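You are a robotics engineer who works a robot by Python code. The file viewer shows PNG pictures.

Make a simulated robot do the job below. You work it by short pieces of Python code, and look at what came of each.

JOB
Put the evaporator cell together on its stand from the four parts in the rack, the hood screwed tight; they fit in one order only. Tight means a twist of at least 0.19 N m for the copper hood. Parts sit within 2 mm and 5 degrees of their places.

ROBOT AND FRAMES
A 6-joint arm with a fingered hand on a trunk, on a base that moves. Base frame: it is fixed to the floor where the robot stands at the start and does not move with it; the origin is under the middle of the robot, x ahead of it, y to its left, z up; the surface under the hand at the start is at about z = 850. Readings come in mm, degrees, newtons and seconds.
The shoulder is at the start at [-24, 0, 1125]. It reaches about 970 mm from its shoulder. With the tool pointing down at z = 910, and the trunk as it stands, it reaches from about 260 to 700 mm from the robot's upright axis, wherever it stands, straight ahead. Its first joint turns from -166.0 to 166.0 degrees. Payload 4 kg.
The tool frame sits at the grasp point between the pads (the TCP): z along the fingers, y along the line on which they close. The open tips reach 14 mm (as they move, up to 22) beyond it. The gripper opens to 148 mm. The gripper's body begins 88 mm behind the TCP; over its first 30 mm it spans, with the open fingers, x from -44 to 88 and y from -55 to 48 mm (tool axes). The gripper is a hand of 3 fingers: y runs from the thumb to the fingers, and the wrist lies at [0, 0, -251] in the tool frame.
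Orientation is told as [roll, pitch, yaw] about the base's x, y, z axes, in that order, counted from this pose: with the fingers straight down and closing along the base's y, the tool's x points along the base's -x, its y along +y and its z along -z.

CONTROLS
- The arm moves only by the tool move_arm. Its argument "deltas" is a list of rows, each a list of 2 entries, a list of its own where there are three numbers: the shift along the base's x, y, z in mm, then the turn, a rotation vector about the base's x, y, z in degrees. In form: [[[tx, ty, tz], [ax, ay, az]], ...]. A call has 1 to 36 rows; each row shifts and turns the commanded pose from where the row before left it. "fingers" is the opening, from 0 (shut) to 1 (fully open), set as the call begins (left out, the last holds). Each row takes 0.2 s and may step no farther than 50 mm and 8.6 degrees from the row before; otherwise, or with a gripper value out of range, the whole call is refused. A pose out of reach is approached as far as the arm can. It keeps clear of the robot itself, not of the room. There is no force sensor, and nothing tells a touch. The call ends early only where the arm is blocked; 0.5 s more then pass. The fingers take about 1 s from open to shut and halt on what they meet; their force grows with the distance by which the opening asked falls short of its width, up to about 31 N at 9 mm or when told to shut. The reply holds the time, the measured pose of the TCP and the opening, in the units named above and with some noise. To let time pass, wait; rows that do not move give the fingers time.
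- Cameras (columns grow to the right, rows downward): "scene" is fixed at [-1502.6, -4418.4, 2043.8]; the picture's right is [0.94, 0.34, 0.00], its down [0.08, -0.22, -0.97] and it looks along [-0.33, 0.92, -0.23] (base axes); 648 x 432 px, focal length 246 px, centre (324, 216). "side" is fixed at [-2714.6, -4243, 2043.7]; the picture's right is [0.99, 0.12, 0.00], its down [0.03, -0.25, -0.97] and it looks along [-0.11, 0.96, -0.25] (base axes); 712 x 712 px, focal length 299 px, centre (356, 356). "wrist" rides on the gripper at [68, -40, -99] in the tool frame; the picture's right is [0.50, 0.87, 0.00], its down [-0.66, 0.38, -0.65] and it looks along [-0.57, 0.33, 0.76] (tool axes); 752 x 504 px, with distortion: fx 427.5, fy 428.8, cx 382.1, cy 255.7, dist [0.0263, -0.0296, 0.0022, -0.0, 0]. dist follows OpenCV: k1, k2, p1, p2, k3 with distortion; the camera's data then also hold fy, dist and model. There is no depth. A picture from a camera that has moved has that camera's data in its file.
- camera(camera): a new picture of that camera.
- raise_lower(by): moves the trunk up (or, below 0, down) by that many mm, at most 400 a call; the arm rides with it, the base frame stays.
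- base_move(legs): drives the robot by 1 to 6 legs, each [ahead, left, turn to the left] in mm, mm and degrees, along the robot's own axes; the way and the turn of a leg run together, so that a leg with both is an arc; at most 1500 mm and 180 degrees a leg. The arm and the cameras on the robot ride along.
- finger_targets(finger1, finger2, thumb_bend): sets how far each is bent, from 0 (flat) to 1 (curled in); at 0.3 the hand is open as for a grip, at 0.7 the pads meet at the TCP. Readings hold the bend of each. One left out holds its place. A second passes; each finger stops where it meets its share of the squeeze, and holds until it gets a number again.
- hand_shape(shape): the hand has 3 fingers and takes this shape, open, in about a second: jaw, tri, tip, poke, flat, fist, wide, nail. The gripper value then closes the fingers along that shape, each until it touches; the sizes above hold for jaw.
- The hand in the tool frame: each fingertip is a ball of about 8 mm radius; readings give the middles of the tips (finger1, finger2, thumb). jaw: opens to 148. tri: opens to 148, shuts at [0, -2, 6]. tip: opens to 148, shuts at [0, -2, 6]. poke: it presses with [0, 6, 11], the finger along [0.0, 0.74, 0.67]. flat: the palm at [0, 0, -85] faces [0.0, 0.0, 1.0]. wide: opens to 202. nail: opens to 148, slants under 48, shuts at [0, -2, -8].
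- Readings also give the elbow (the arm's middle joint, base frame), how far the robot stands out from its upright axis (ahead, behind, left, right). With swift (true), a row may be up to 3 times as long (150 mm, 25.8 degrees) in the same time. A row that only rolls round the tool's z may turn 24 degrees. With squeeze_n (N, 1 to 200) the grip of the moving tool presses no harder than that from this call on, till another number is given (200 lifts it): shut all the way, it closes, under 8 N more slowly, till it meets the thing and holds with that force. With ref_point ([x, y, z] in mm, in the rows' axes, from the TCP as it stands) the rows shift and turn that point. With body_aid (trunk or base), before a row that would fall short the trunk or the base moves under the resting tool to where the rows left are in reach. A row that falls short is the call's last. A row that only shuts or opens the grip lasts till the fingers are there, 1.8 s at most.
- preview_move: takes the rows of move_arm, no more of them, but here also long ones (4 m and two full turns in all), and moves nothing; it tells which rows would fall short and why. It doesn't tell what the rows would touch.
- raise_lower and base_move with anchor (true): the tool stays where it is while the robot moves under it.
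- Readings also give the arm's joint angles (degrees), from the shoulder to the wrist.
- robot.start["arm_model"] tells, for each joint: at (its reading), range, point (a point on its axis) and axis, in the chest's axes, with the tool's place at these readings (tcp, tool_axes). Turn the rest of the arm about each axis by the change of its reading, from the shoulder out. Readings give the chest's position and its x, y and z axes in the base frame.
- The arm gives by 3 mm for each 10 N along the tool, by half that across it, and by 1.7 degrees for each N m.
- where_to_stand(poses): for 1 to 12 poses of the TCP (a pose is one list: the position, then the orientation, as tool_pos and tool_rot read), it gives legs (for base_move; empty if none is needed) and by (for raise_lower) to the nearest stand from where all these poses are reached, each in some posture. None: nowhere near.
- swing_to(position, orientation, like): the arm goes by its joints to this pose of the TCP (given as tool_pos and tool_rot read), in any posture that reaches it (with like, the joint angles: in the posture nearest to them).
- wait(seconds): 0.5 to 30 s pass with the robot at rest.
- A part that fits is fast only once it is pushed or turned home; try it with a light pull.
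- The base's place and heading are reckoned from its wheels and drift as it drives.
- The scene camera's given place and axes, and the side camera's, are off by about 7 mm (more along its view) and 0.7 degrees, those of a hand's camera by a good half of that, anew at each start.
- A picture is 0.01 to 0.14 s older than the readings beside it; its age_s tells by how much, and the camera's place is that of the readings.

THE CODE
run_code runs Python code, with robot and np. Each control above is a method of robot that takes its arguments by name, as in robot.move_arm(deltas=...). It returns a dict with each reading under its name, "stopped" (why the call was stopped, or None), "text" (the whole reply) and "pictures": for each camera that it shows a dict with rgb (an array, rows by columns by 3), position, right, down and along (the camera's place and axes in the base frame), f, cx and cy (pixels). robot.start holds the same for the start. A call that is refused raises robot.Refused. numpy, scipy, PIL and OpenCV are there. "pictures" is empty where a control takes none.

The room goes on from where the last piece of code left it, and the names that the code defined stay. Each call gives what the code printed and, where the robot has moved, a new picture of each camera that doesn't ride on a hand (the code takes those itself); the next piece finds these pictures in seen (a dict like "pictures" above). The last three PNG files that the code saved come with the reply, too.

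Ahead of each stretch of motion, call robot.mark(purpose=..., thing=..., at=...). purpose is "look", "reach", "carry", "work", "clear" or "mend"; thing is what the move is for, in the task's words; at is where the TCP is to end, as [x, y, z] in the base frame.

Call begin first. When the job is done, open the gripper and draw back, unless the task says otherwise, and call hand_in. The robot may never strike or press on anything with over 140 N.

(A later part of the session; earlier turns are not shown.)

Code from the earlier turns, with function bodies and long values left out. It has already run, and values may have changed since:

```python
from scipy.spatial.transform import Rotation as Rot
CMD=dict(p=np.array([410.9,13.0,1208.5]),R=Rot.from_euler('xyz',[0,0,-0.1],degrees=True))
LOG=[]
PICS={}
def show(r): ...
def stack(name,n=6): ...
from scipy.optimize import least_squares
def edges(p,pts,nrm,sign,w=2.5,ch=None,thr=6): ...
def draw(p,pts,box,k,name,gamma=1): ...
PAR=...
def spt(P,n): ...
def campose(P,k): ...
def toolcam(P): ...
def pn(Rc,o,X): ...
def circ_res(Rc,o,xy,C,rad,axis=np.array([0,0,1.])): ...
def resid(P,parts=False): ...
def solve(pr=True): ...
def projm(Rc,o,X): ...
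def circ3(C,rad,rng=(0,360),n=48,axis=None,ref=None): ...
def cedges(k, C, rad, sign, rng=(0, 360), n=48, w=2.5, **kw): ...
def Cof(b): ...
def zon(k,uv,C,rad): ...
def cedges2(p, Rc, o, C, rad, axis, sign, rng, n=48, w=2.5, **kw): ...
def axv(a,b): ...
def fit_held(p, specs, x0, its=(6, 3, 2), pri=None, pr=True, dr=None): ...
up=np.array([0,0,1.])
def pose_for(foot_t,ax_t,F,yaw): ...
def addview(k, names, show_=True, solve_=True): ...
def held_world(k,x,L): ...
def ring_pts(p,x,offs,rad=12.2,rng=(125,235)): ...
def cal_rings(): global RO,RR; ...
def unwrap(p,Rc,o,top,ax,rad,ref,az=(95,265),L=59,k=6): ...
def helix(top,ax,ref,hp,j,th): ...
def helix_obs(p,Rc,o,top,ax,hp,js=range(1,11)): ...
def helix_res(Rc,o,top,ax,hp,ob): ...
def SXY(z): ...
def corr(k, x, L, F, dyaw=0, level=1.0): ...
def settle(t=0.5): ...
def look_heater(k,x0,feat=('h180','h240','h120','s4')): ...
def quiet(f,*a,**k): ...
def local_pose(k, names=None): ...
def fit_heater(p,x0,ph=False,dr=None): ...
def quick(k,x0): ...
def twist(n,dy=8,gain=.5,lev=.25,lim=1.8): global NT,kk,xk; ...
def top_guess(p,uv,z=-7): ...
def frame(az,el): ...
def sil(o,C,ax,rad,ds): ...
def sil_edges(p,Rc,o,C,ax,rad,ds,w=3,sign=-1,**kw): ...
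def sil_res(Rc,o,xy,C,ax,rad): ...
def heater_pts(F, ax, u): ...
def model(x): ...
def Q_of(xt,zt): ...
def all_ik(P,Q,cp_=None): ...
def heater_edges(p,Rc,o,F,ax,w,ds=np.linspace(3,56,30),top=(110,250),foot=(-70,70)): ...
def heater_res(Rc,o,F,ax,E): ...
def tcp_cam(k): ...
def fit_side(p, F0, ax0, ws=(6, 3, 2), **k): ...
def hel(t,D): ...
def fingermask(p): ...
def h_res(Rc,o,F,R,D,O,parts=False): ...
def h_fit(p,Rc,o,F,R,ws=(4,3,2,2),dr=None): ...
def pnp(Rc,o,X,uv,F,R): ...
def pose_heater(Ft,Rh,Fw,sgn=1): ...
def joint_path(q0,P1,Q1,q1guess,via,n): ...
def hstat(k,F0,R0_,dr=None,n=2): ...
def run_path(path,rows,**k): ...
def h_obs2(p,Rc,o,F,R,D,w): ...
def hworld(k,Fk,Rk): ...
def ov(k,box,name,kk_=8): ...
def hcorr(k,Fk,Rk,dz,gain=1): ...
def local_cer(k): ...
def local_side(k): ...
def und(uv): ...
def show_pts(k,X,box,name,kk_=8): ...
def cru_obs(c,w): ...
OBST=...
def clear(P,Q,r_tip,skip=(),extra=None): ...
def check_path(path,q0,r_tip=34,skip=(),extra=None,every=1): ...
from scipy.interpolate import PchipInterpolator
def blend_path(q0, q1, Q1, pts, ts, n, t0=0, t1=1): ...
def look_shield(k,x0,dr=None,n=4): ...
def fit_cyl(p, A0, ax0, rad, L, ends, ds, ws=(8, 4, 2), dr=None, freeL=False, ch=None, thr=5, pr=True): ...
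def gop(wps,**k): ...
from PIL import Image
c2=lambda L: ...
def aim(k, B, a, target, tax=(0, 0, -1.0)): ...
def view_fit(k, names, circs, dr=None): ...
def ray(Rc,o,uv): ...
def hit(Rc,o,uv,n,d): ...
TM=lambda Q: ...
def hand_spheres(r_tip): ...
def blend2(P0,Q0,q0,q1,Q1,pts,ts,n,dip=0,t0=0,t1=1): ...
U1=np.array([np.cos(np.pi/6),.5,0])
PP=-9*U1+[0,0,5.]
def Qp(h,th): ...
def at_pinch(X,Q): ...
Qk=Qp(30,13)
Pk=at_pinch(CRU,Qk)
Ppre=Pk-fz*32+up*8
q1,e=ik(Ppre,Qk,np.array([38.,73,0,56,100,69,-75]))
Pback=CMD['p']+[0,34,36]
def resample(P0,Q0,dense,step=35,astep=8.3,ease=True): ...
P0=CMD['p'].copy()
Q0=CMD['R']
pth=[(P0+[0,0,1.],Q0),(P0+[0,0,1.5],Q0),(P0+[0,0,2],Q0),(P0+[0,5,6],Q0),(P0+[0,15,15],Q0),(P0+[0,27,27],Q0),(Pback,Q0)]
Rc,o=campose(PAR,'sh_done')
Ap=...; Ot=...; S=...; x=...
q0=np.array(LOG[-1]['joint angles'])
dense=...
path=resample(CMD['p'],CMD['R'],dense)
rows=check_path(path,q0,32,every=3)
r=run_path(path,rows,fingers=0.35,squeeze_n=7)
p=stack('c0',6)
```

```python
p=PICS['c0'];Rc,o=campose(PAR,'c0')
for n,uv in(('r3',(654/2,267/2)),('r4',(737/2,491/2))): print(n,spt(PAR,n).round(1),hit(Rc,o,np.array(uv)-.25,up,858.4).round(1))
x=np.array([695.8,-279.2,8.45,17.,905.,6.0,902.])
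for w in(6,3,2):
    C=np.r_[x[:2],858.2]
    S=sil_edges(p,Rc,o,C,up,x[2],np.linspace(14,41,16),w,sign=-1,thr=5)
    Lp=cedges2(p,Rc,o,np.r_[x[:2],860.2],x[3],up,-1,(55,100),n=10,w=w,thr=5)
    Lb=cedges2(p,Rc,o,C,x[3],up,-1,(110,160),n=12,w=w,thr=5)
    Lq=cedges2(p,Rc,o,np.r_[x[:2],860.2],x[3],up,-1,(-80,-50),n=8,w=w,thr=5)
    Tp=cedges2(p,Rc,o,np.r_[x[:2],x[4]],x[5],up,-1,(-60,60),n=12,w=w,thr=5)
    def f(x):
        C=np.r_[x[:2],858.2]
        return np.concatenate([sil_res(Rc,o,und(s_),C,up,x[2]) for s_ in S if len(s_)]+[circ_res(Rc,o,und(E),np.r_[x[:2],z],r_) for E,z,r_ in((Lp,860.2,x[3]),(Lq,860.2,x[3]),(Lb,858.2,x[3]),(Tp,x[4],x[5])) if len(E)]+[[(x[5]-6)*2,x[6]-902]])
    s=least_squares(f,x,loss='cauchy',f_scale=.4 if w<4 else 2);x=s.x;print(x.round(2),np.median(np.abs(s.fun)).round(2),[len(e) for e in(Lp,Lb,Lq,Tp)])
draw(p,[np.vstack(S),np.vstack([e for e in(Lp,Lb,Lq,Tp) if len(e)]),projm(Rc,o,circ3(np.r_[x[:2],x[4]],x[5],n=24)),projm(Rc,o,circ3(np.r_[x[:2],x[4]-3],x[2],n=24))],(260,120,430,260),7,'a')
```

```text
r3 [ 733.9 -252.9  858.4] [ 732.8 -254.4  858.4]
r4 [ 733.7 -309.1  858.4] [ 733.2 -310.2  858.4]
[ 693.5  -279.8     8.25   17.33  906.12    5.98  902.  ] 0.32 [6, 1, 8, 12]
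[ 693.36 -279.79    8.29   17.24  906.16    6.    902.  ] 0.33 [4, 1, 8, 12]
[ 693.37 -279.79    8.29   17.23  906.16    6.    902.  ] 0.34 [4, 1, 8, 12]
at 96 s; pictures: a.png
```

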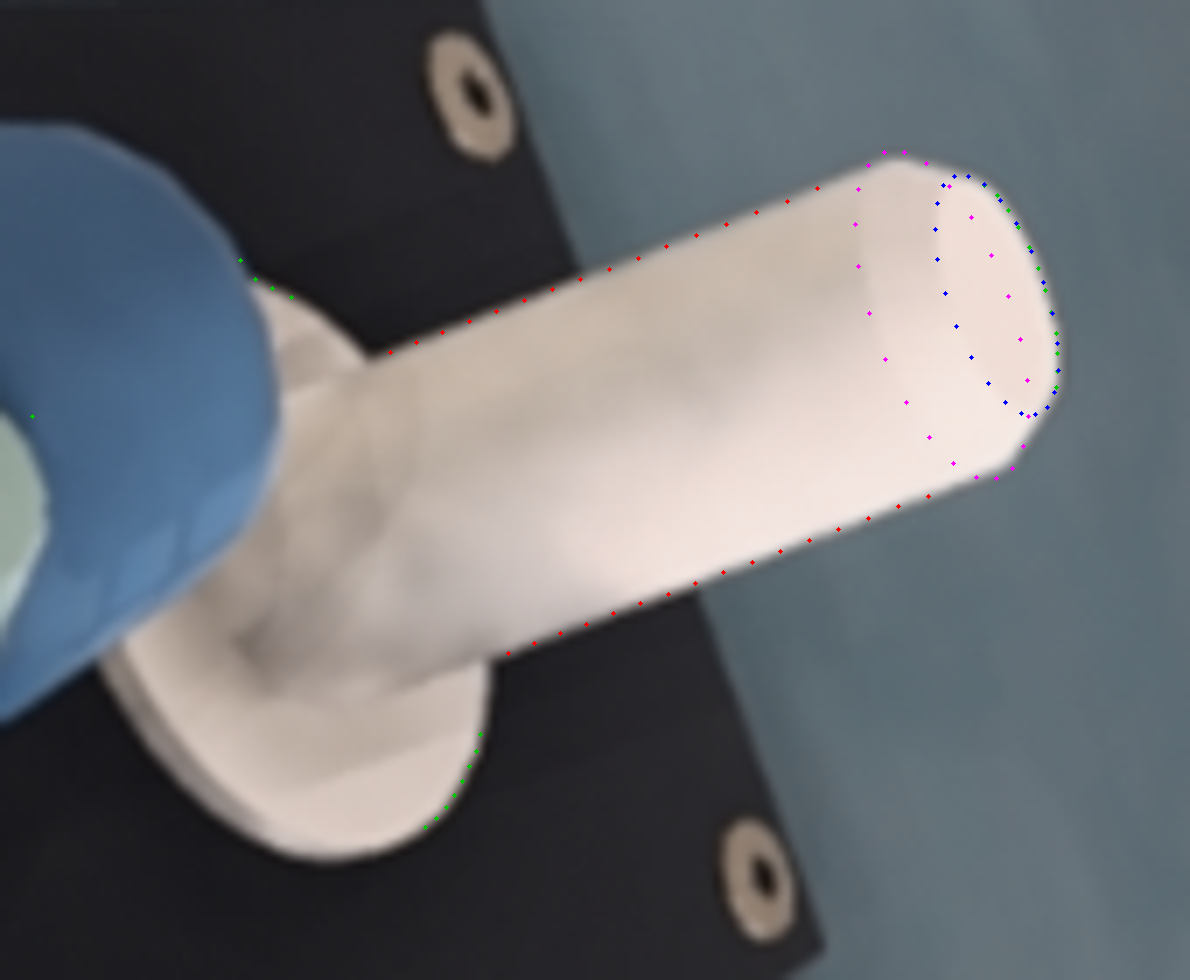

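```python
def sil_cone(o,C,ax,r0,k,ds):
    # near enough for a slight taper: each slice with its own radius
    L=[sil(o,C,ax,r0+k*d,[d]) for d in ds];return [np.vstack([l[j] for l in L]) for j in(0,1)]
def cone_edges(p,Rc,o,C,ax,r0,k,ds,w,sign=-1,thr=5):
    out=[]
    for L,L2 in zip(sil_cone(o,C,ax,r0,k,ds),sil_cone(o,C,ax,r0+.2,k,ds)):
        A=projm(Rc,o,L);t=np.gradient(A,axis=0);n=np.c_[t[:,1],-t[:,0]];n/=np.linalg.norm(n,axis=1)[:,None];n*=np.sign(((projm(Rc,o,L2)-A)*n).sum(1))[:,None]
        out.append(edges(p,A,n,sign,w,thr=thr))
    return out
def cone_res(Rc,o,uvn,C,ax,r0,k):
    v=np.c_[uvn,np.ones(len(uvn))]@Rc.T;v/=np.linalg.norm(v,axis=1)[:,None];n=np.cross(v,ax);nn=np.linalg.norm(n,axis=1);n/=nn[:,None]
    w=C-o;dist=np.abs(n@w);t=(np.cross(w,ax)@n.T)/nn;d=(o+v*t[:,None]-C)@ax
    return (dist-(r0+k*d))*428/t
try: print(local_pose('c0',['r3','r4']),[round(PAR['c0_%d'%i],2) for i in range(6)])
except Exception as e: print(e)
x=np.array([694.5,-279.,8.6,-.012,17.,906.,6.0])
for w in(4,2):
    D=[]
    for k in ['c0','sh_in2','sh_in3','sh_done']:
        Rc,o=campose(PAR,k);pk=PICS[k];C=np.r_[x[:2],858.2]
        S=cone_edges(pk,Rc,o,C,up,x[2],x[3],np.linspace(15,41,14),w)
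        Lt=np.vstack([cedges2(pk,Rc,o,np.r_[x[:2],860.2],x[4],up,-1,rg,n=10,w=w,thr=5) for rg in(((-85,-45),(42,56)) if k=='c0' else ((45,85),(-85,-45)))])
        Lb=cedges2(pk,Rc,o,C,x[4],up,-1,(-165,-105) if k=='c0' else (105,255),n=14,w=w if k=='c0' else 1.5,thr=5)
        Tp=cedges2(pk,Rc,o,np.r_[x[:2],x[5]],x[6],up,-1,(-60,60),n=12,w=w,thr=5)
        D.append((Rc,o,S,Lt,Lb,Tp))
    def f(x):
        out=[[(x[6]-6)*3]]
        for Rc,o,S,Lt,Lb,Tp in D:
            C=np.r_[x[:2],858.2]
            out+=[cone_res(Rc,o,und(s_),C,up,x[2],x[3]) for s_ in S if len(s_)]+[circ_res(Rc,o,und(E),np.r_[x[:2],z],r_) for E,z,r_ in((Lt,860.2,x[4]),(Lb,858.2,x[4]),(Tp,x[5],x[6])) if len(E)]
        return np.concatenate(out)
    s=least_squares(f,x,loss='cauchy',f_scale=.5);x=s.x;print(x.round(3),np.median(np.abs(s.fun)).round(2))
Rc,o,S,Lt,Lb,Tp=D[0]
draw(p,[np.vstack(S+[Lt,Lb,Tp]),projm(Rc,o,circ3(np.r_[x[:2],860.2],x[4],n=48)),projm(Rc,o,circ3(np.r_[x[:2],x[5]],x[6],n=24))],(260,120,430,260),7,'a')
tp,T=tcp_cam('c0');print(tp.round(2),(tp-CMD['p']).round(2),np.degrees(Rot.from_matrix(T@TM(CMD['R']).T).as_rotvec()).round(2))
```

```text
0.07030215322755162 [np.float64(-0.39), np.float64(1.27), np.float64(0.58), np.float64(0.03), np.float64(-0.04), np.float64(0.0)]
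[ 6.95567e+02 -2.78461e+02  9.02800e+00 -2.20000e-02  1.70050e+01
  9.06560e+02  5.93700e+00] 0.2
[ 6.95588e+02 -2.78469e+02  9.03000e+00 -2.20000e-02  1.69850e+01
  9.06984e+02  4.99600e+00] 0.19
[ 666.68 -296.86  902.41] [ 1.06 -0.24  0.52] [-0.33  0.06  0.02]
at 96 s; pictures: a.png
```

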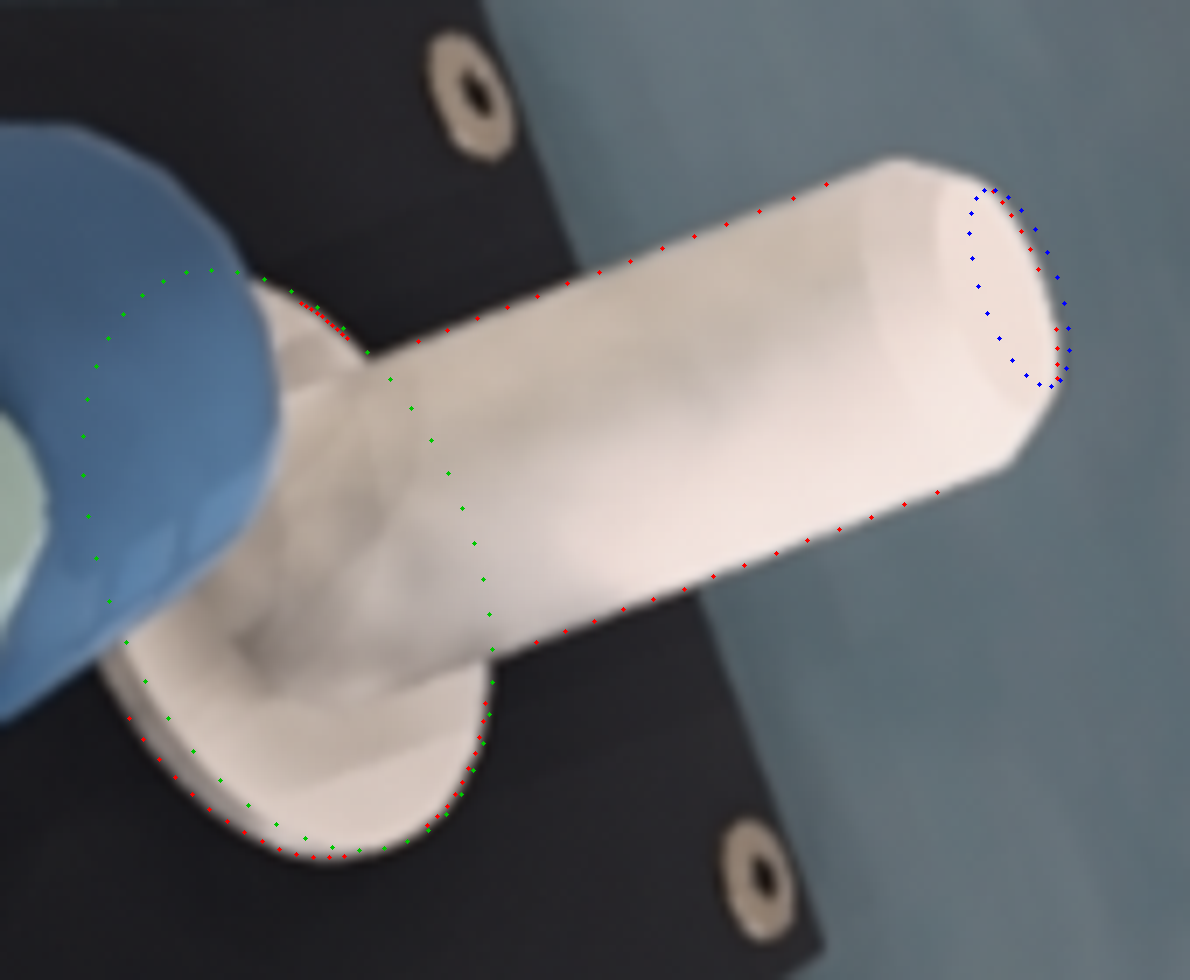

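```python
CRU=np.array([695.6,-278.5,884.5]);off=tp-CMD['p']
Pk=at_pinch(CRU,Qk)-off
r=gop([(Pk,Qk)],step=10)
p=stack('c1',4)
CR0,CK,CL,CLIP=9.03,-.022,47.7,17.
def fit_cru(p,A,a,ds,arcs,ws=(4,2),dr=None,pr=True,thr=5,sides=(0,1)):
    # crucible in the tool frame: A middle of the lip's face, a towards the closed end; arcs: (offset, radius, range, sign)
    Rt,ot=toolcam(PAR);A=np.array(A,float);a=np.array(a,float);a/=np.linalg.norm(a)
    for w in ws:
        e1=np.cross(a,A-ot);e1/=np.linalg.norm(e1);e2=np.cross(a,e1)
        def m(x): b=a+np.radians(x[3])*e1+np.radians(x[4])*e2;return A+x[:3],b/np.linalg.norm(b)
        dd=ds if isinstance(ds,tuple) else (ds,ds)
        S=[cone_edges(p,Rt,ot,A,a,CR0,CK,dd[j],w,thr=thr)[j] for j in sides]
        E=[cedges2(p,Rt,ot,A+a*e[0],e[1],a,e[3] if len(e)>3 else -1,e[2],n=14,w=w,thr=thr) for e in arcs]
        def f(x):
            A_,a_=m(x);return np.concatenate([cone_res(Rt,ot,und(s),A_,a_,CR0,CK) for s in S if len(s)]+[circ_res(Rt,ot,und(c),A_+a_*e[0],e[1],a_) for c,e in zip(E,arcs) if len(c)]+[x*.01])
        s=least_squares(f,np.zeros(5),loss='cauchy',f_scale=.4 if w<4 else 1.5);A,a=m(s.x)
    if pr:print('A',A.round(2),'axis',a.round(4),'end',(A+a*CL).round(2),'med',np.median(np.abs(s.fun)).round(2),[len(e) for e in S+E])
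    if dr:draw(p,[np.vstack([e for e in S+E if len(e)]),cru_pts(A,a)],*dr)
    return A,a
def cru_pts(A,a):
    Rt,ot=toolcam(PAR)
    return np.vstack([projm(Rt,ot,circ3(A+a*d,r_,(0,345),24,a,A-ot)) for d,r_ in((0,CLIP),(CL,6),(CL-3.3,8.05))])
tp,T=tcp_cam('c1');Ac=T.T@(np.r_[CRU[:2],858.2]-tp);ac=T.T@up
print(Ac,ac)
draw(p,[cru_pts(Ac,ac)],(230,110,500,330),4,'a')
```

```text
t 97.3 pos [692.9, -279.8, 894.3] rot [65.1, 57.1, -81.4] w 51.2 stop None | cmd [ 692.1 -279.7  893.9] [ 65.2  57.5 -81.3]
   tips [[29.0, 16.6, 6.9], [-29.0, 16.5, 5.9], [0.3, -33.8, 5.8]] q [37.4, 71.8, 0.0, 57.0, 99.7, 67.8, -73.5] base [4.5, 1.5, -0.1]
pos sd [0. 0. 0.] dir sd [0. 0. 0.]
[ 584.2 -264.8  953.4] taken
[-28.91097947 -18.21091021  10.3439415 ] [ 0.84063185  0.49160358 -0.22729719]
at 97 s; pictures: scene, side, a.png
```

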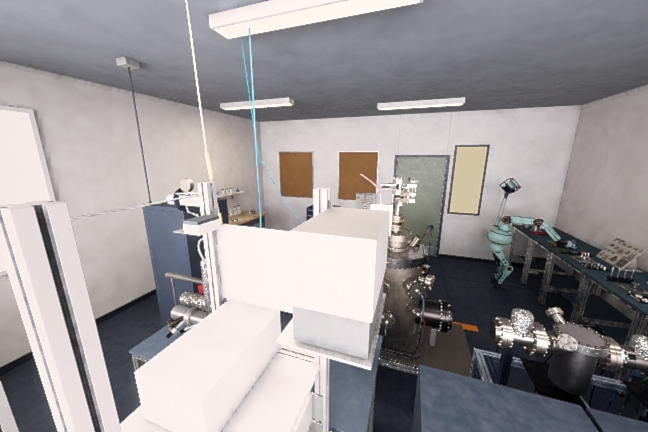

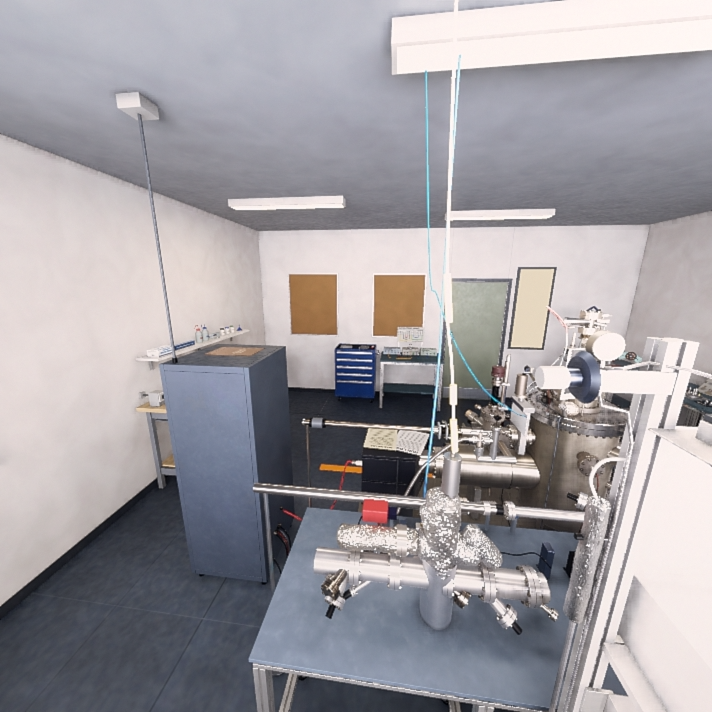

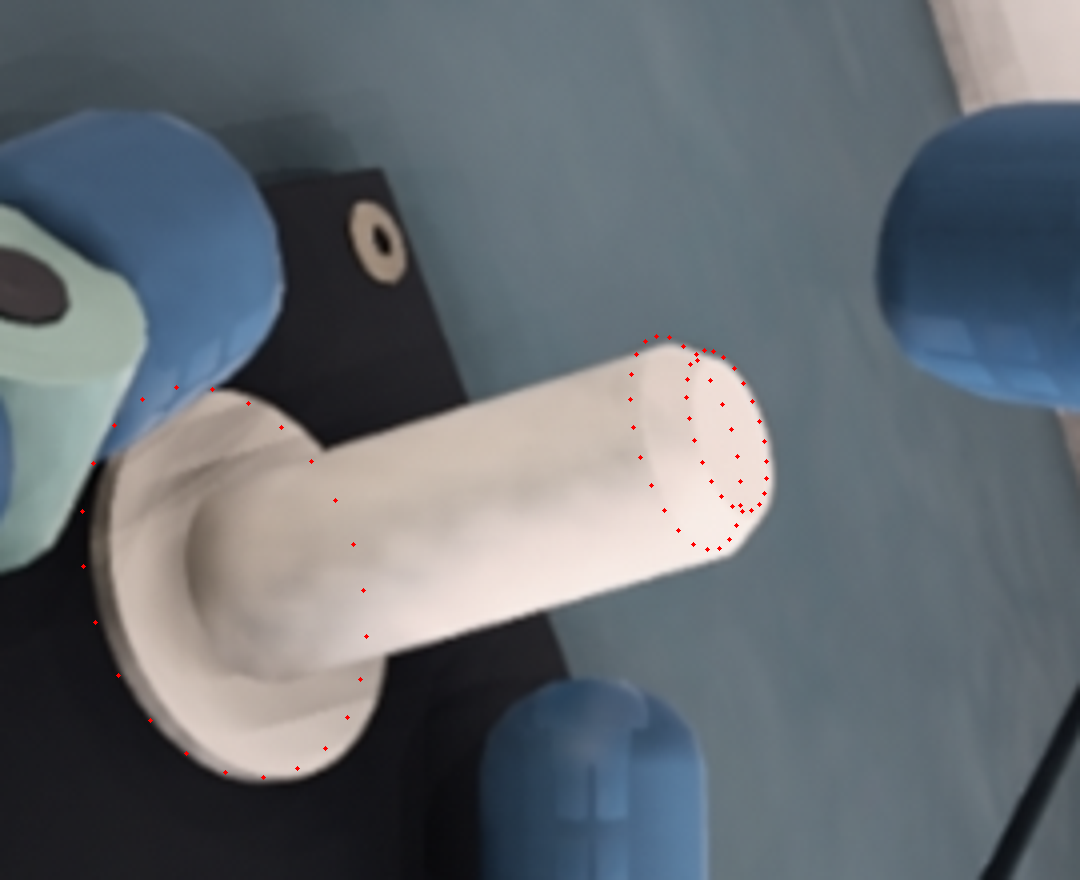

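```python
ARCS=[(0,17,(105,255)),(1.7,17,(-85,-48)),(1.7,17,(48,75)),(CL,6,(-60,60))]
Ac,ac=fit_cru(p,Ac,ac,np.linspace(15,41,14),ARCS)
V1=np.array([-.5,np.cos(np.pi/6),0])
def rel(A,a,pp=PP):
    d=(pp-A)@a;X=A+a*d-pp;print('pinch is %.1f from the lip face; axis off by lateral %.2f, depth %.2f; lean sideways %.1f, towards tips %.1f deg'%(d,X@V1,X[2],np.degrees(np.arcsin(a@V1)),np.degrees(np.arctan2(a[2],a@U1))))
rel(Ac,ac)
r=robot.finger_targets(finger2=0.665,thumb_bend=0.665);LOG.append(r);show(r);print(r['bend'],r['text'][:200])
p=stack('c2',4)
Ac2,ac2=fit_cru(p,Ac,ac,np.linspace(15,41,14),ARCS,dr=((230,110,500,330),4,'a'));rel(Ac2,ac2)
```

```text
A [-29.46 -17.33  10.55] axis [ 0.8399  0.4934 -0.226 ] end [10.6   6.2  -0.23] med 0.07 [14, 14, 12, 14, 14, 14]
pinch is 25.8 from the lip face; axis off by lateral -0.09, depth -0.28; lean sideways 0.4, towards tips -13.1 deg
t 98.5 pos [692.9, -279.9, 894.4] rot [65.1, 57.1, -81.4] w 33.3 stop None | cmd [ 692.1 -279.7  893.9] [ 65.2  57.5 -81.3]
   tips [[29.0, 16.6, 6.9], [-23.6, 13.2, 8.5], [-0.2, -21.6, 6.8]] q [37.5, 71.8, 0.0, 57.0, 99.8, 67.8, -73.5] base [4.5, 1.5, -0.1]
[0.56, 0.59, 0.64] time: 98.5
tool_pos: [692.9, -279.9, 894.4]
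tool_rot: [65.1, 57.1, -81.4]
grip_width: 33.3
shape: fingers
bend: [0.56, 0.59, 0.64]
fingertips: [[29.0, 16.6, 6.9], [-23.6, 13.2, 8.5], [-0.2, -21.6, 6.8
pos sd [0. 0. 0.] dir sd [0. 0. 0.]
[ 584.2 -264.9  953.5] taken
A [-29.32 -17.39  10.45] axis [ 0.8393  0.4934 -0.2284] end [10.71  6.14 -0.44] med 0.07 [14, 13, 8, 14, 2, 14]
pinch is 25.7 from the lip face; axis off by lateral -0.20, depth -0.41; lean sideways 0.4, towards tips -13.2 deg
at 98 s; pictures: scene, side, a.png
```

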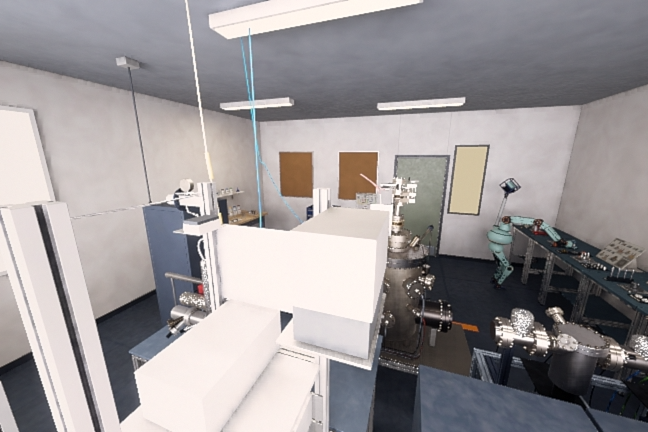

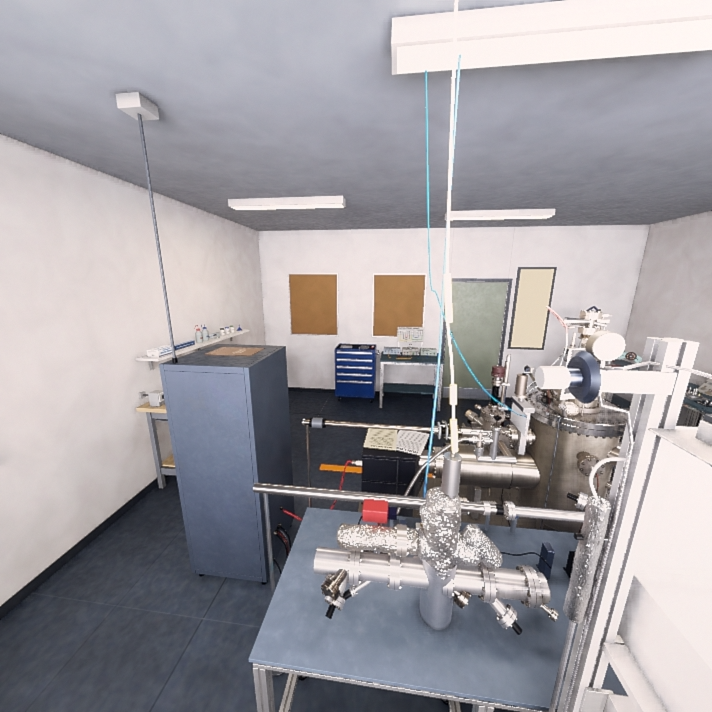

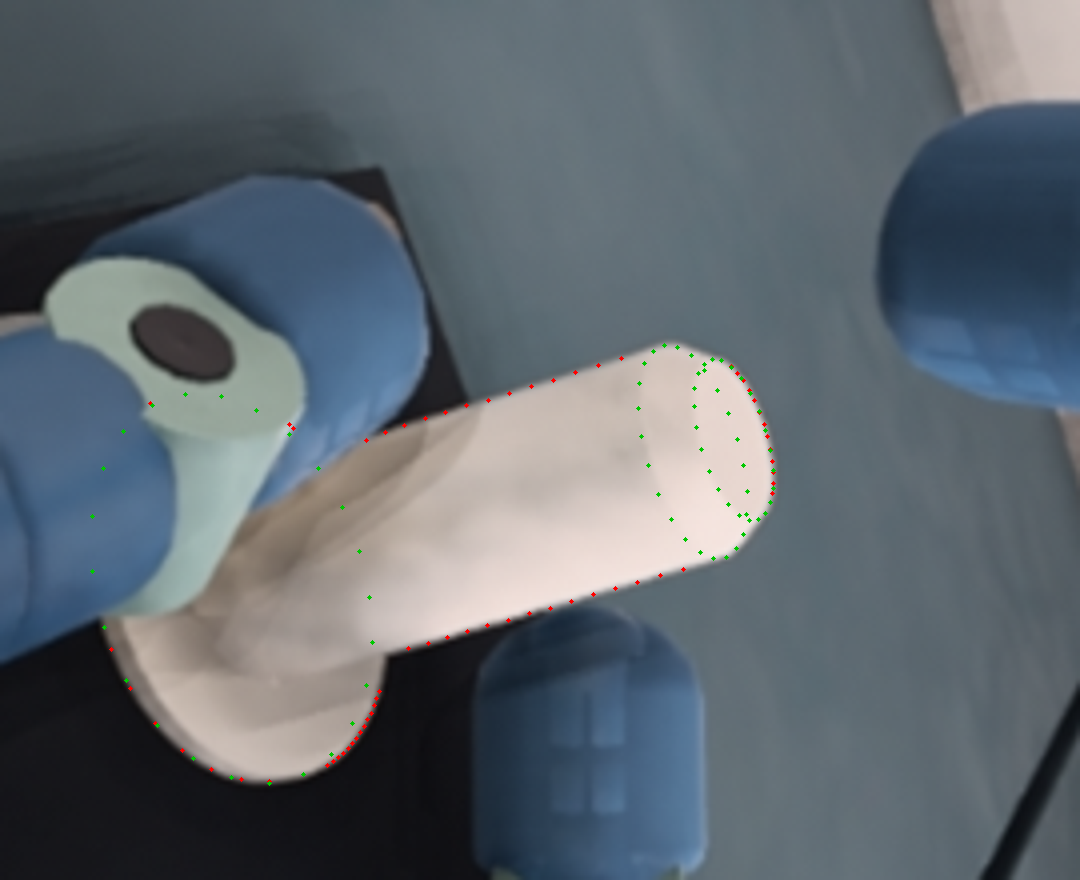

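```python
r=robot.wait(seconds=0.8);LOG.append(r);show(r);print(r['bend'])
p=stack('c3',4)
ARC2=[(0,17,(195,255)),(1.7,17,(-85,-48)),(CL,6,(-60,60))]
Ac2,ac2=fit_cru(p,Ac,ac,(np.linspace(30,42,8),np.linspace(15,41,14)),ARC2,dr=((230,110,500,330),4,'a'));rel(Ac2,ac2)
```

```text
t 99.3 pos [692.9, -279.9, 894.4] rot [65.1, 57.1, -81.4] w 28.6 stop None | cmd [ 692.1 -279.7  893.9] [ 65.2  57.5 -81.3]
   tips [[29.0, 16.6, 6.9], [-17.3, 9.7, 6.9], [-0.1, -15.6, 5.8]] q [37.5, 71.8, 0.0, 57.0, 99.8, 67.8, -73.5] base [4.5, 1.5, -0.1]
[0.56, 0.63, 0.66]
pos sd [0. 0. 0.] dir sd [0. 0. 0.]
[ 584.2 -264.9  953.4] taken
A [-30.48 -14.81   9.94] axis [ 0.8472  0.4775 -0.2331] end [ 9.93  7.96 -1.18] med 0.05 [8, 8, 14, 4, 14]
pinch is 25.3 from the lip face; axis off by lateral 2.16, depth -0.96; lean sideways -0.6, towards tips -13.5 deg
at 99 s; pictures: scene, side, a.png
```

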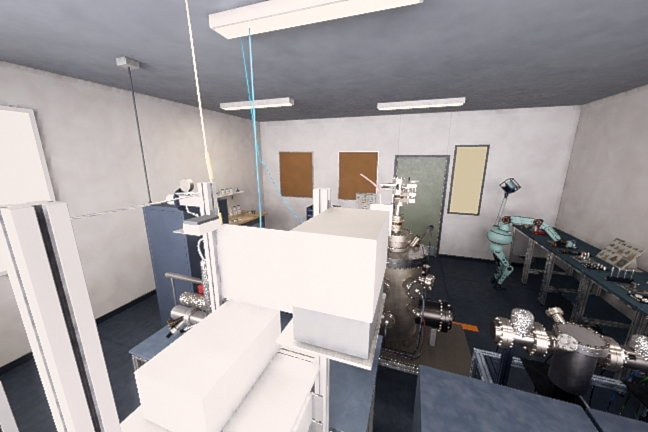

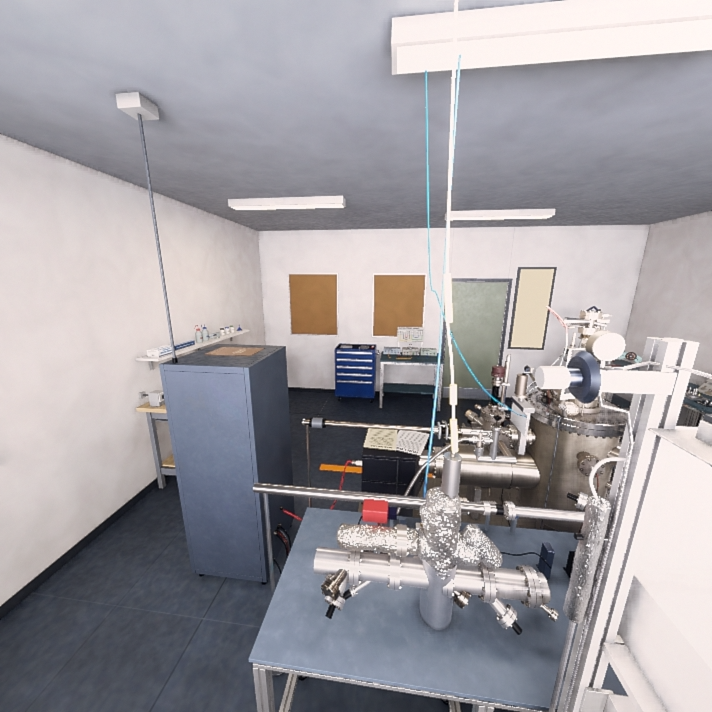

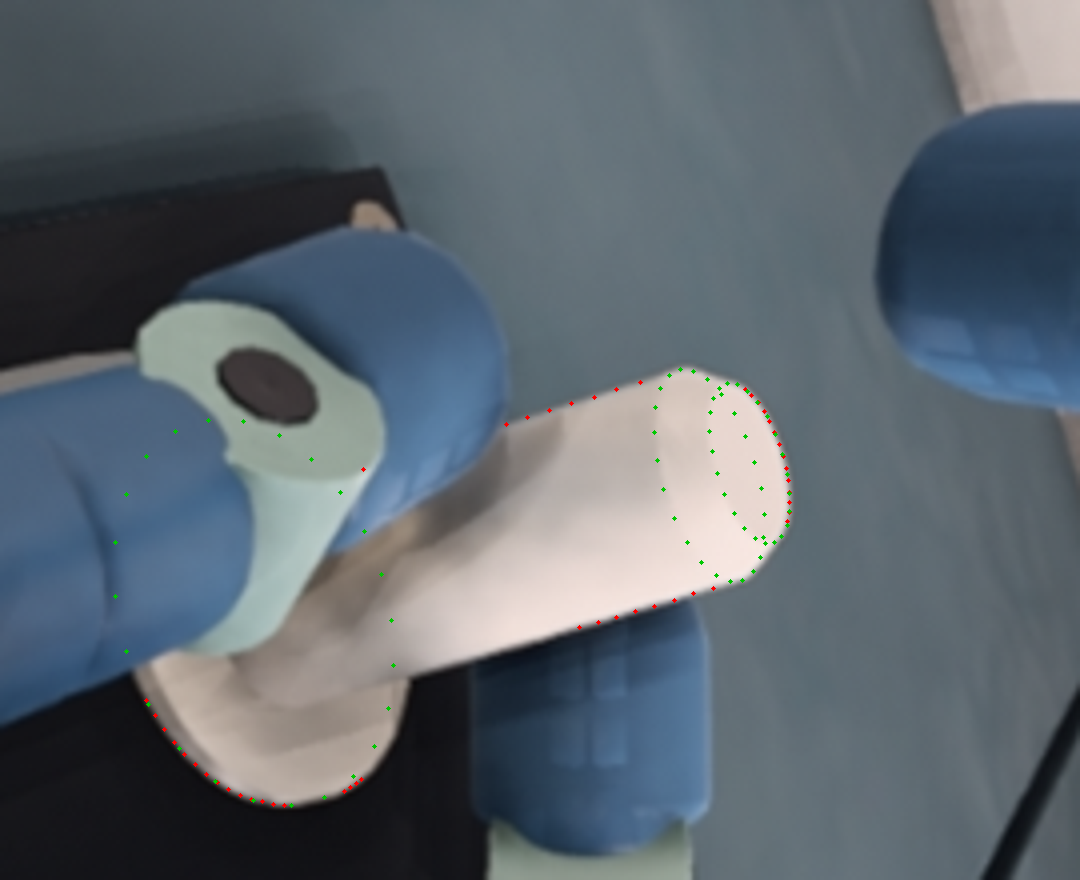

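```python
robot.mark(purpose='carry',thing='crucible: lay it on its side to turn it over',at=[630,-201,868])
r=gop([(CMD['p']+[0,0,12],None)],step=5);print(r['bend'])
p=stack('c4',4)
DSC=(np.linspace(15,41,14),np.linspace(33,42,8));ARC2=[(0,17,(205,275)),(CL,6,(-60,60))]
Ac3,ac3=fit_cru(p,Ac2,ac2,DSC,ARC2,dr=((230,110,500,330),4,'a'));rel(Ac3,ac3)
```

```text
t 100.4 pos [692.7, -279.5, 906.1] rot [65.0, 57.1, -81.5] w 29.1 stop None | cmd [ 692.1 -279.7  905.9] [ 65.2  57.5 -81.3]
   tips [[29.0, 16.6, 6.9], [-14.2, 7.8, 5.7], [-0.1, -15.6, 5.8]] q [37.5, 70.2, 0.0, 58.3, 99.6, 67.8, -73.1] base [4.5, 1.5, -0.1]
[0.56, 0.65, 0.66]
pos sd [0. 0. 0.] dir sd [0. 0. 0.]
[ 584.9 -264.6  965.6] taken
A [-30.2  -14.27   9.62] axis [ 0.8841  0.3969 -0.2466] end [11.97  4.66 -2.14] med 0.07 [14, 8, 14, 14]
pinch is 24.8 from the lip face; axis off by lateral 0.30, depth -1.50; lean sideways -5.6, towards tips -14.3 deg
at 100 s; pictures: scene, side, a.png
```

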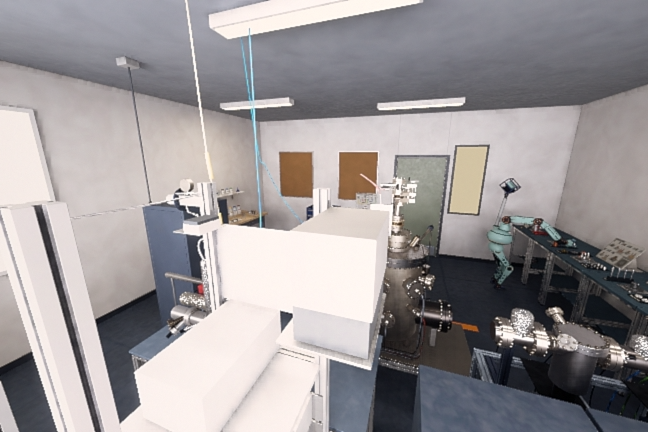

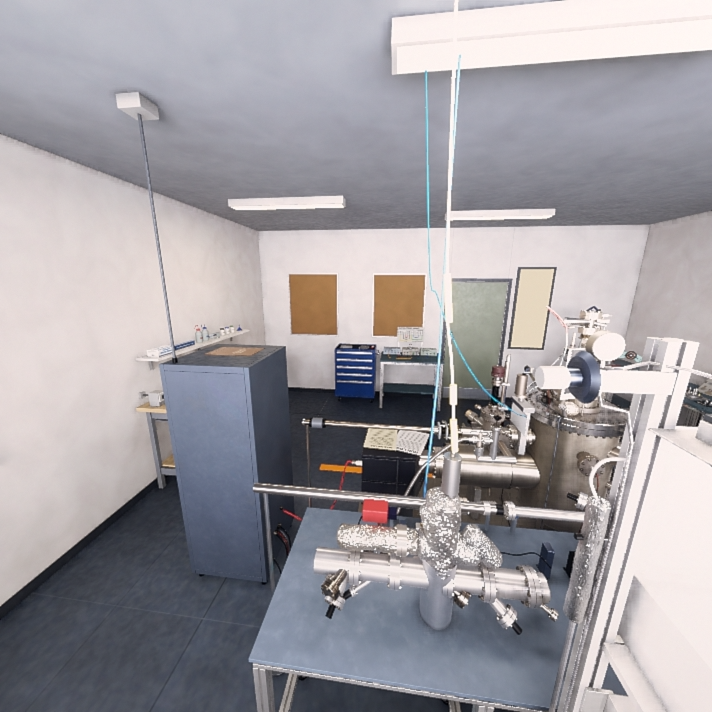

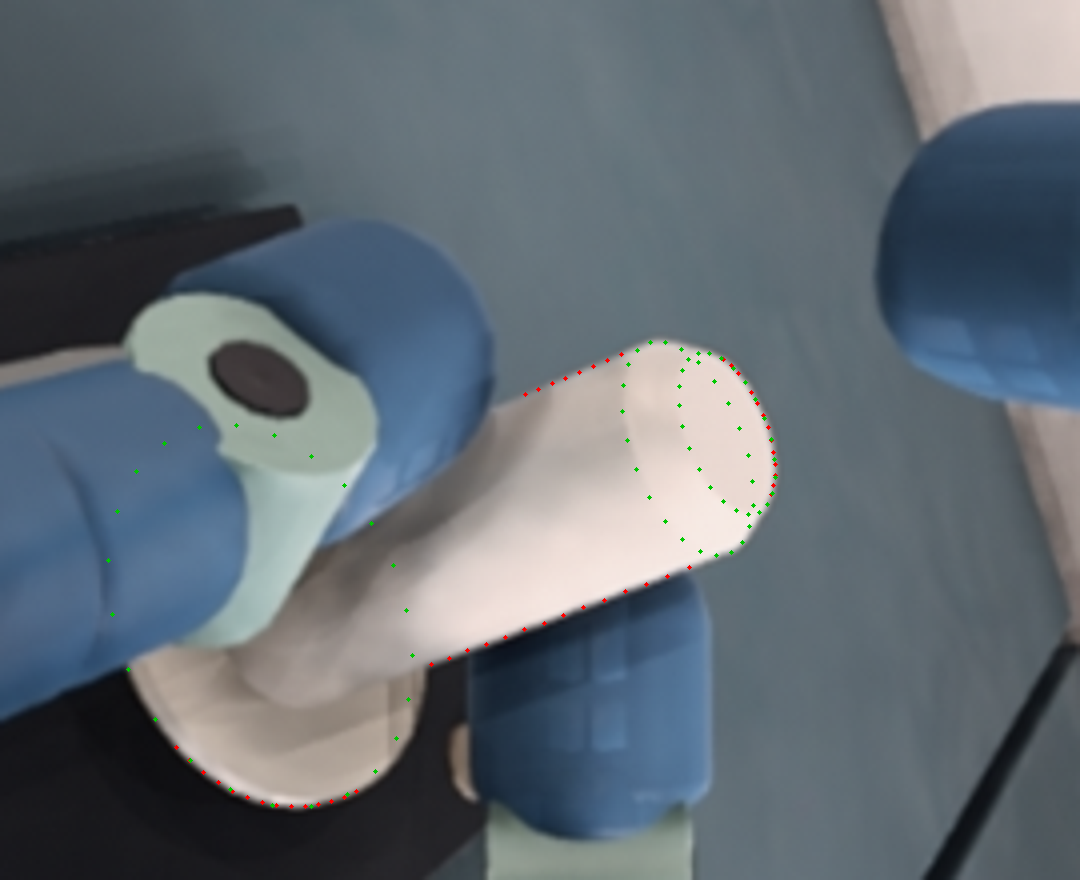

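```python
def pinch_path(pts,hs,ths,ts,n=80,pp=None):
    pp=PP if pp is None else pp
    X0=CMD['p']+TM(CMD['R'])@pp;cs=PchipInterpolator(ts,np.array([X0]+pts));ch=PchipInterpolator(ts,hs);ct=PchipInterpolator(ts,ths)
    out=[]
    for t in np.linspace(0,1,n+1)[1:]:
        Q=Qp(float(ch(t)),float(ct(t)));out.append((cs(t)-TM(Q)@pp,Q))
    return out
def cru_spheres(A,a):
    S=[np.r_[A+a*d,8.5] for d in(8,16,24,32,40)]+[np.r_[X,1.] for X in circ3(A+a*1,16,(0,340),18,a,np.array([.3,.2,1.]))];return np.array(S)
LAY=np.array([622,-205.])
dense=pinch_path([np.array([675,-258,904.]),np.array([636,-219,893.]),np.r_[LAY,878.]],[30,29,26,25],[13,35,72,88],[0,.3,.75,1])
path=resample(CMD['p'],CMD['R'],dense,step=25,astep=7);q0=np.array(LOG[-1]['joint angles'])
OBST.pop('cruc',None);OBST.pop('lip',None)
rows=check_path(path,q0,(33.5,16,16),extra=cru_spheres(Ac3,ac3))
print(robot.preview_move(deltas=rows)['text'])
```

```text
[ 690. -276.  908.] [ 37.  68.  61.  97.  65. -72.] e0.0 step 5 3.4 ('top', 13.9)
[ 685. -270.  912.] [ 36.  63.  65.  92.  60. -69.] e0.0 step 9 6.8 ('top', 16.5)
[ 680. -263.  914.] [ 35.  59.  68.  85.  55. -64.] e0.0 step 9 6.8 ('top', 17.6)
[ 674. -255.  914.] [ 34.  56.  70.  78.  50. -57.] e0.0 step 9 6.8 ('top', 17.4)
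[ 668. -248.  913.] [ 32.  53.  71.  69.  46. -49.] e0.0 step 10 6.8 ('top', 16.4)
[ 662. -240.  911.] [ 30.  51.  71.  59.  43. -39.] e0.0 step 10 6.8 ('top', 14.9)
[ 656. -232.  908.] [ 28.  50.  70.  47.  42. -27.] e0.0 step 11 6.8 ('top', 14.4)
[ 649. -224.  905.] [ 26.  50.  69.  35.  43. -15.] e0.0 step 11 6.8 ('top', 18.7)
[ 643. -217.  901.] [23. 50. 66. 24. 47. -4.] e0.0 step 10 6.8 ('top', 17.5)
[ 638. -210.  896.] [21. 52. 62. 15. 52.  5.] e0.0 step 10 6.8 ('top', 14.6)
[ 632. -204.  888.] [19. 55. 56.  7. 58. 12.] e0.0 step 11 6.8 ('top', 9.6)
[ 630. -201.  883.] [18. 57. 53.  4. 62. 15.] e0.0 step 6 3.4 ('top', 6.5)
rows 12 max step 11.3 6.8
every row is in reach
fingertips at the last pose, as now bent (base frame): [[662.0, -188.0, 878.0], [630.0, -218.0, 876.0], [618.0, -192.0, 876.0]]
at 100 s; pictures: scene, side
```

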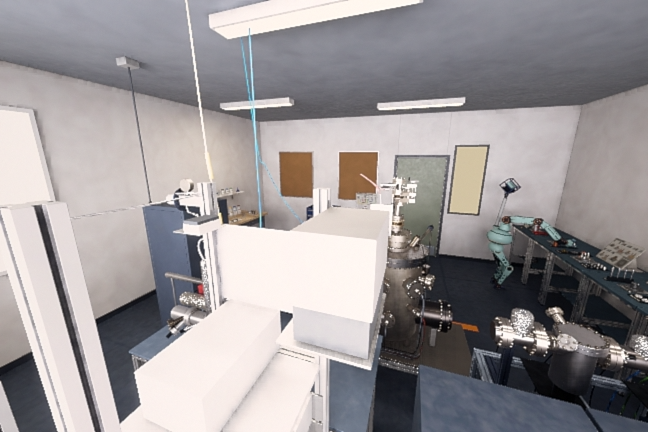

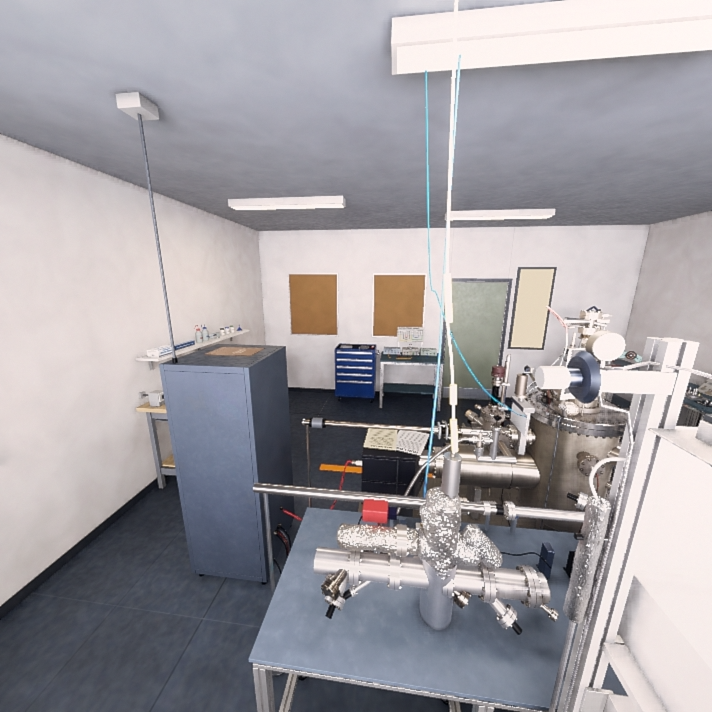

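```python
r=run_path(path,rows);print(r['bend'])
p=stack('c5',4)
Ac4,ac4=fit_cru(p,Ac3,ac3,DSC,ARC2,ws=(6,4,2),dr=((230,110,500,330),4,'a'));rel(Ac4,ac4)
def cru_world(k,A,a):
    tp,T=tcp_cam(k);Aw=tp+T@A;aw=T@a;lo=Aw[2]-17*np.sqrt(1-aw[2]**2)
    print('tcp',tp.round(2),'lip',Aw.round(2),'end',(Aw+aw*CL).round(2),'heading %.1f slope %.1f lowest lip %.2f'%(np.degrees(np.arctan2(aw[1],aw[0])),np.degrees(np.arcsin(aw[2])),lo));return Aw,aw
cru_world('c5',Ac4,ac4)
Image.fromarray(p['rgb']).resize((1504,1008),Image.LANCZOS).save('b.png')
```

```text
t 103.3 pos [632.0, -202.6, 882.0] rot [0.9, 1.6, -125.0] w 29.1 stop None | cmd [ 630.  -201.3  883.3] [   1.     1.7 -125. ]
   tips [[29.0, 16.6, 6.9], [-14.2, 7.8, 5.7], [-0.1, -15.6, 5.8]] q [17.7, 57.1, 0.0, 52.1, 4.0, 62.2, 15.6] base [4.5, 1.5, -0.1]
[0.56, 0.66, 0.66]
pos sd [0. 0. 0.] dir sd [0. 0. 0.]
[ 637.2 -125.1  984.5] taken
A [-29.73 -14.87  10.26] axis [ 0.8696  0.4048 -0.2827] end [11.75  4.44 -3.23] med 0.06 [14, 8, 14, 14]
pinch is 24.8 from the lip face; axis off by lateral -0.10, depth -1.74; lean sideways -4.8, towards tips -16.5 deg
tcp [ 634.11 -202.05  884.69] lip [ 605.2  -217.73  873.36] end [ 644.38 -195.01  888.31] heading 30.1 slope 18.3 lowest lip 857.21
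at 103 s; pictures: scene, side, a.png, b.png
```

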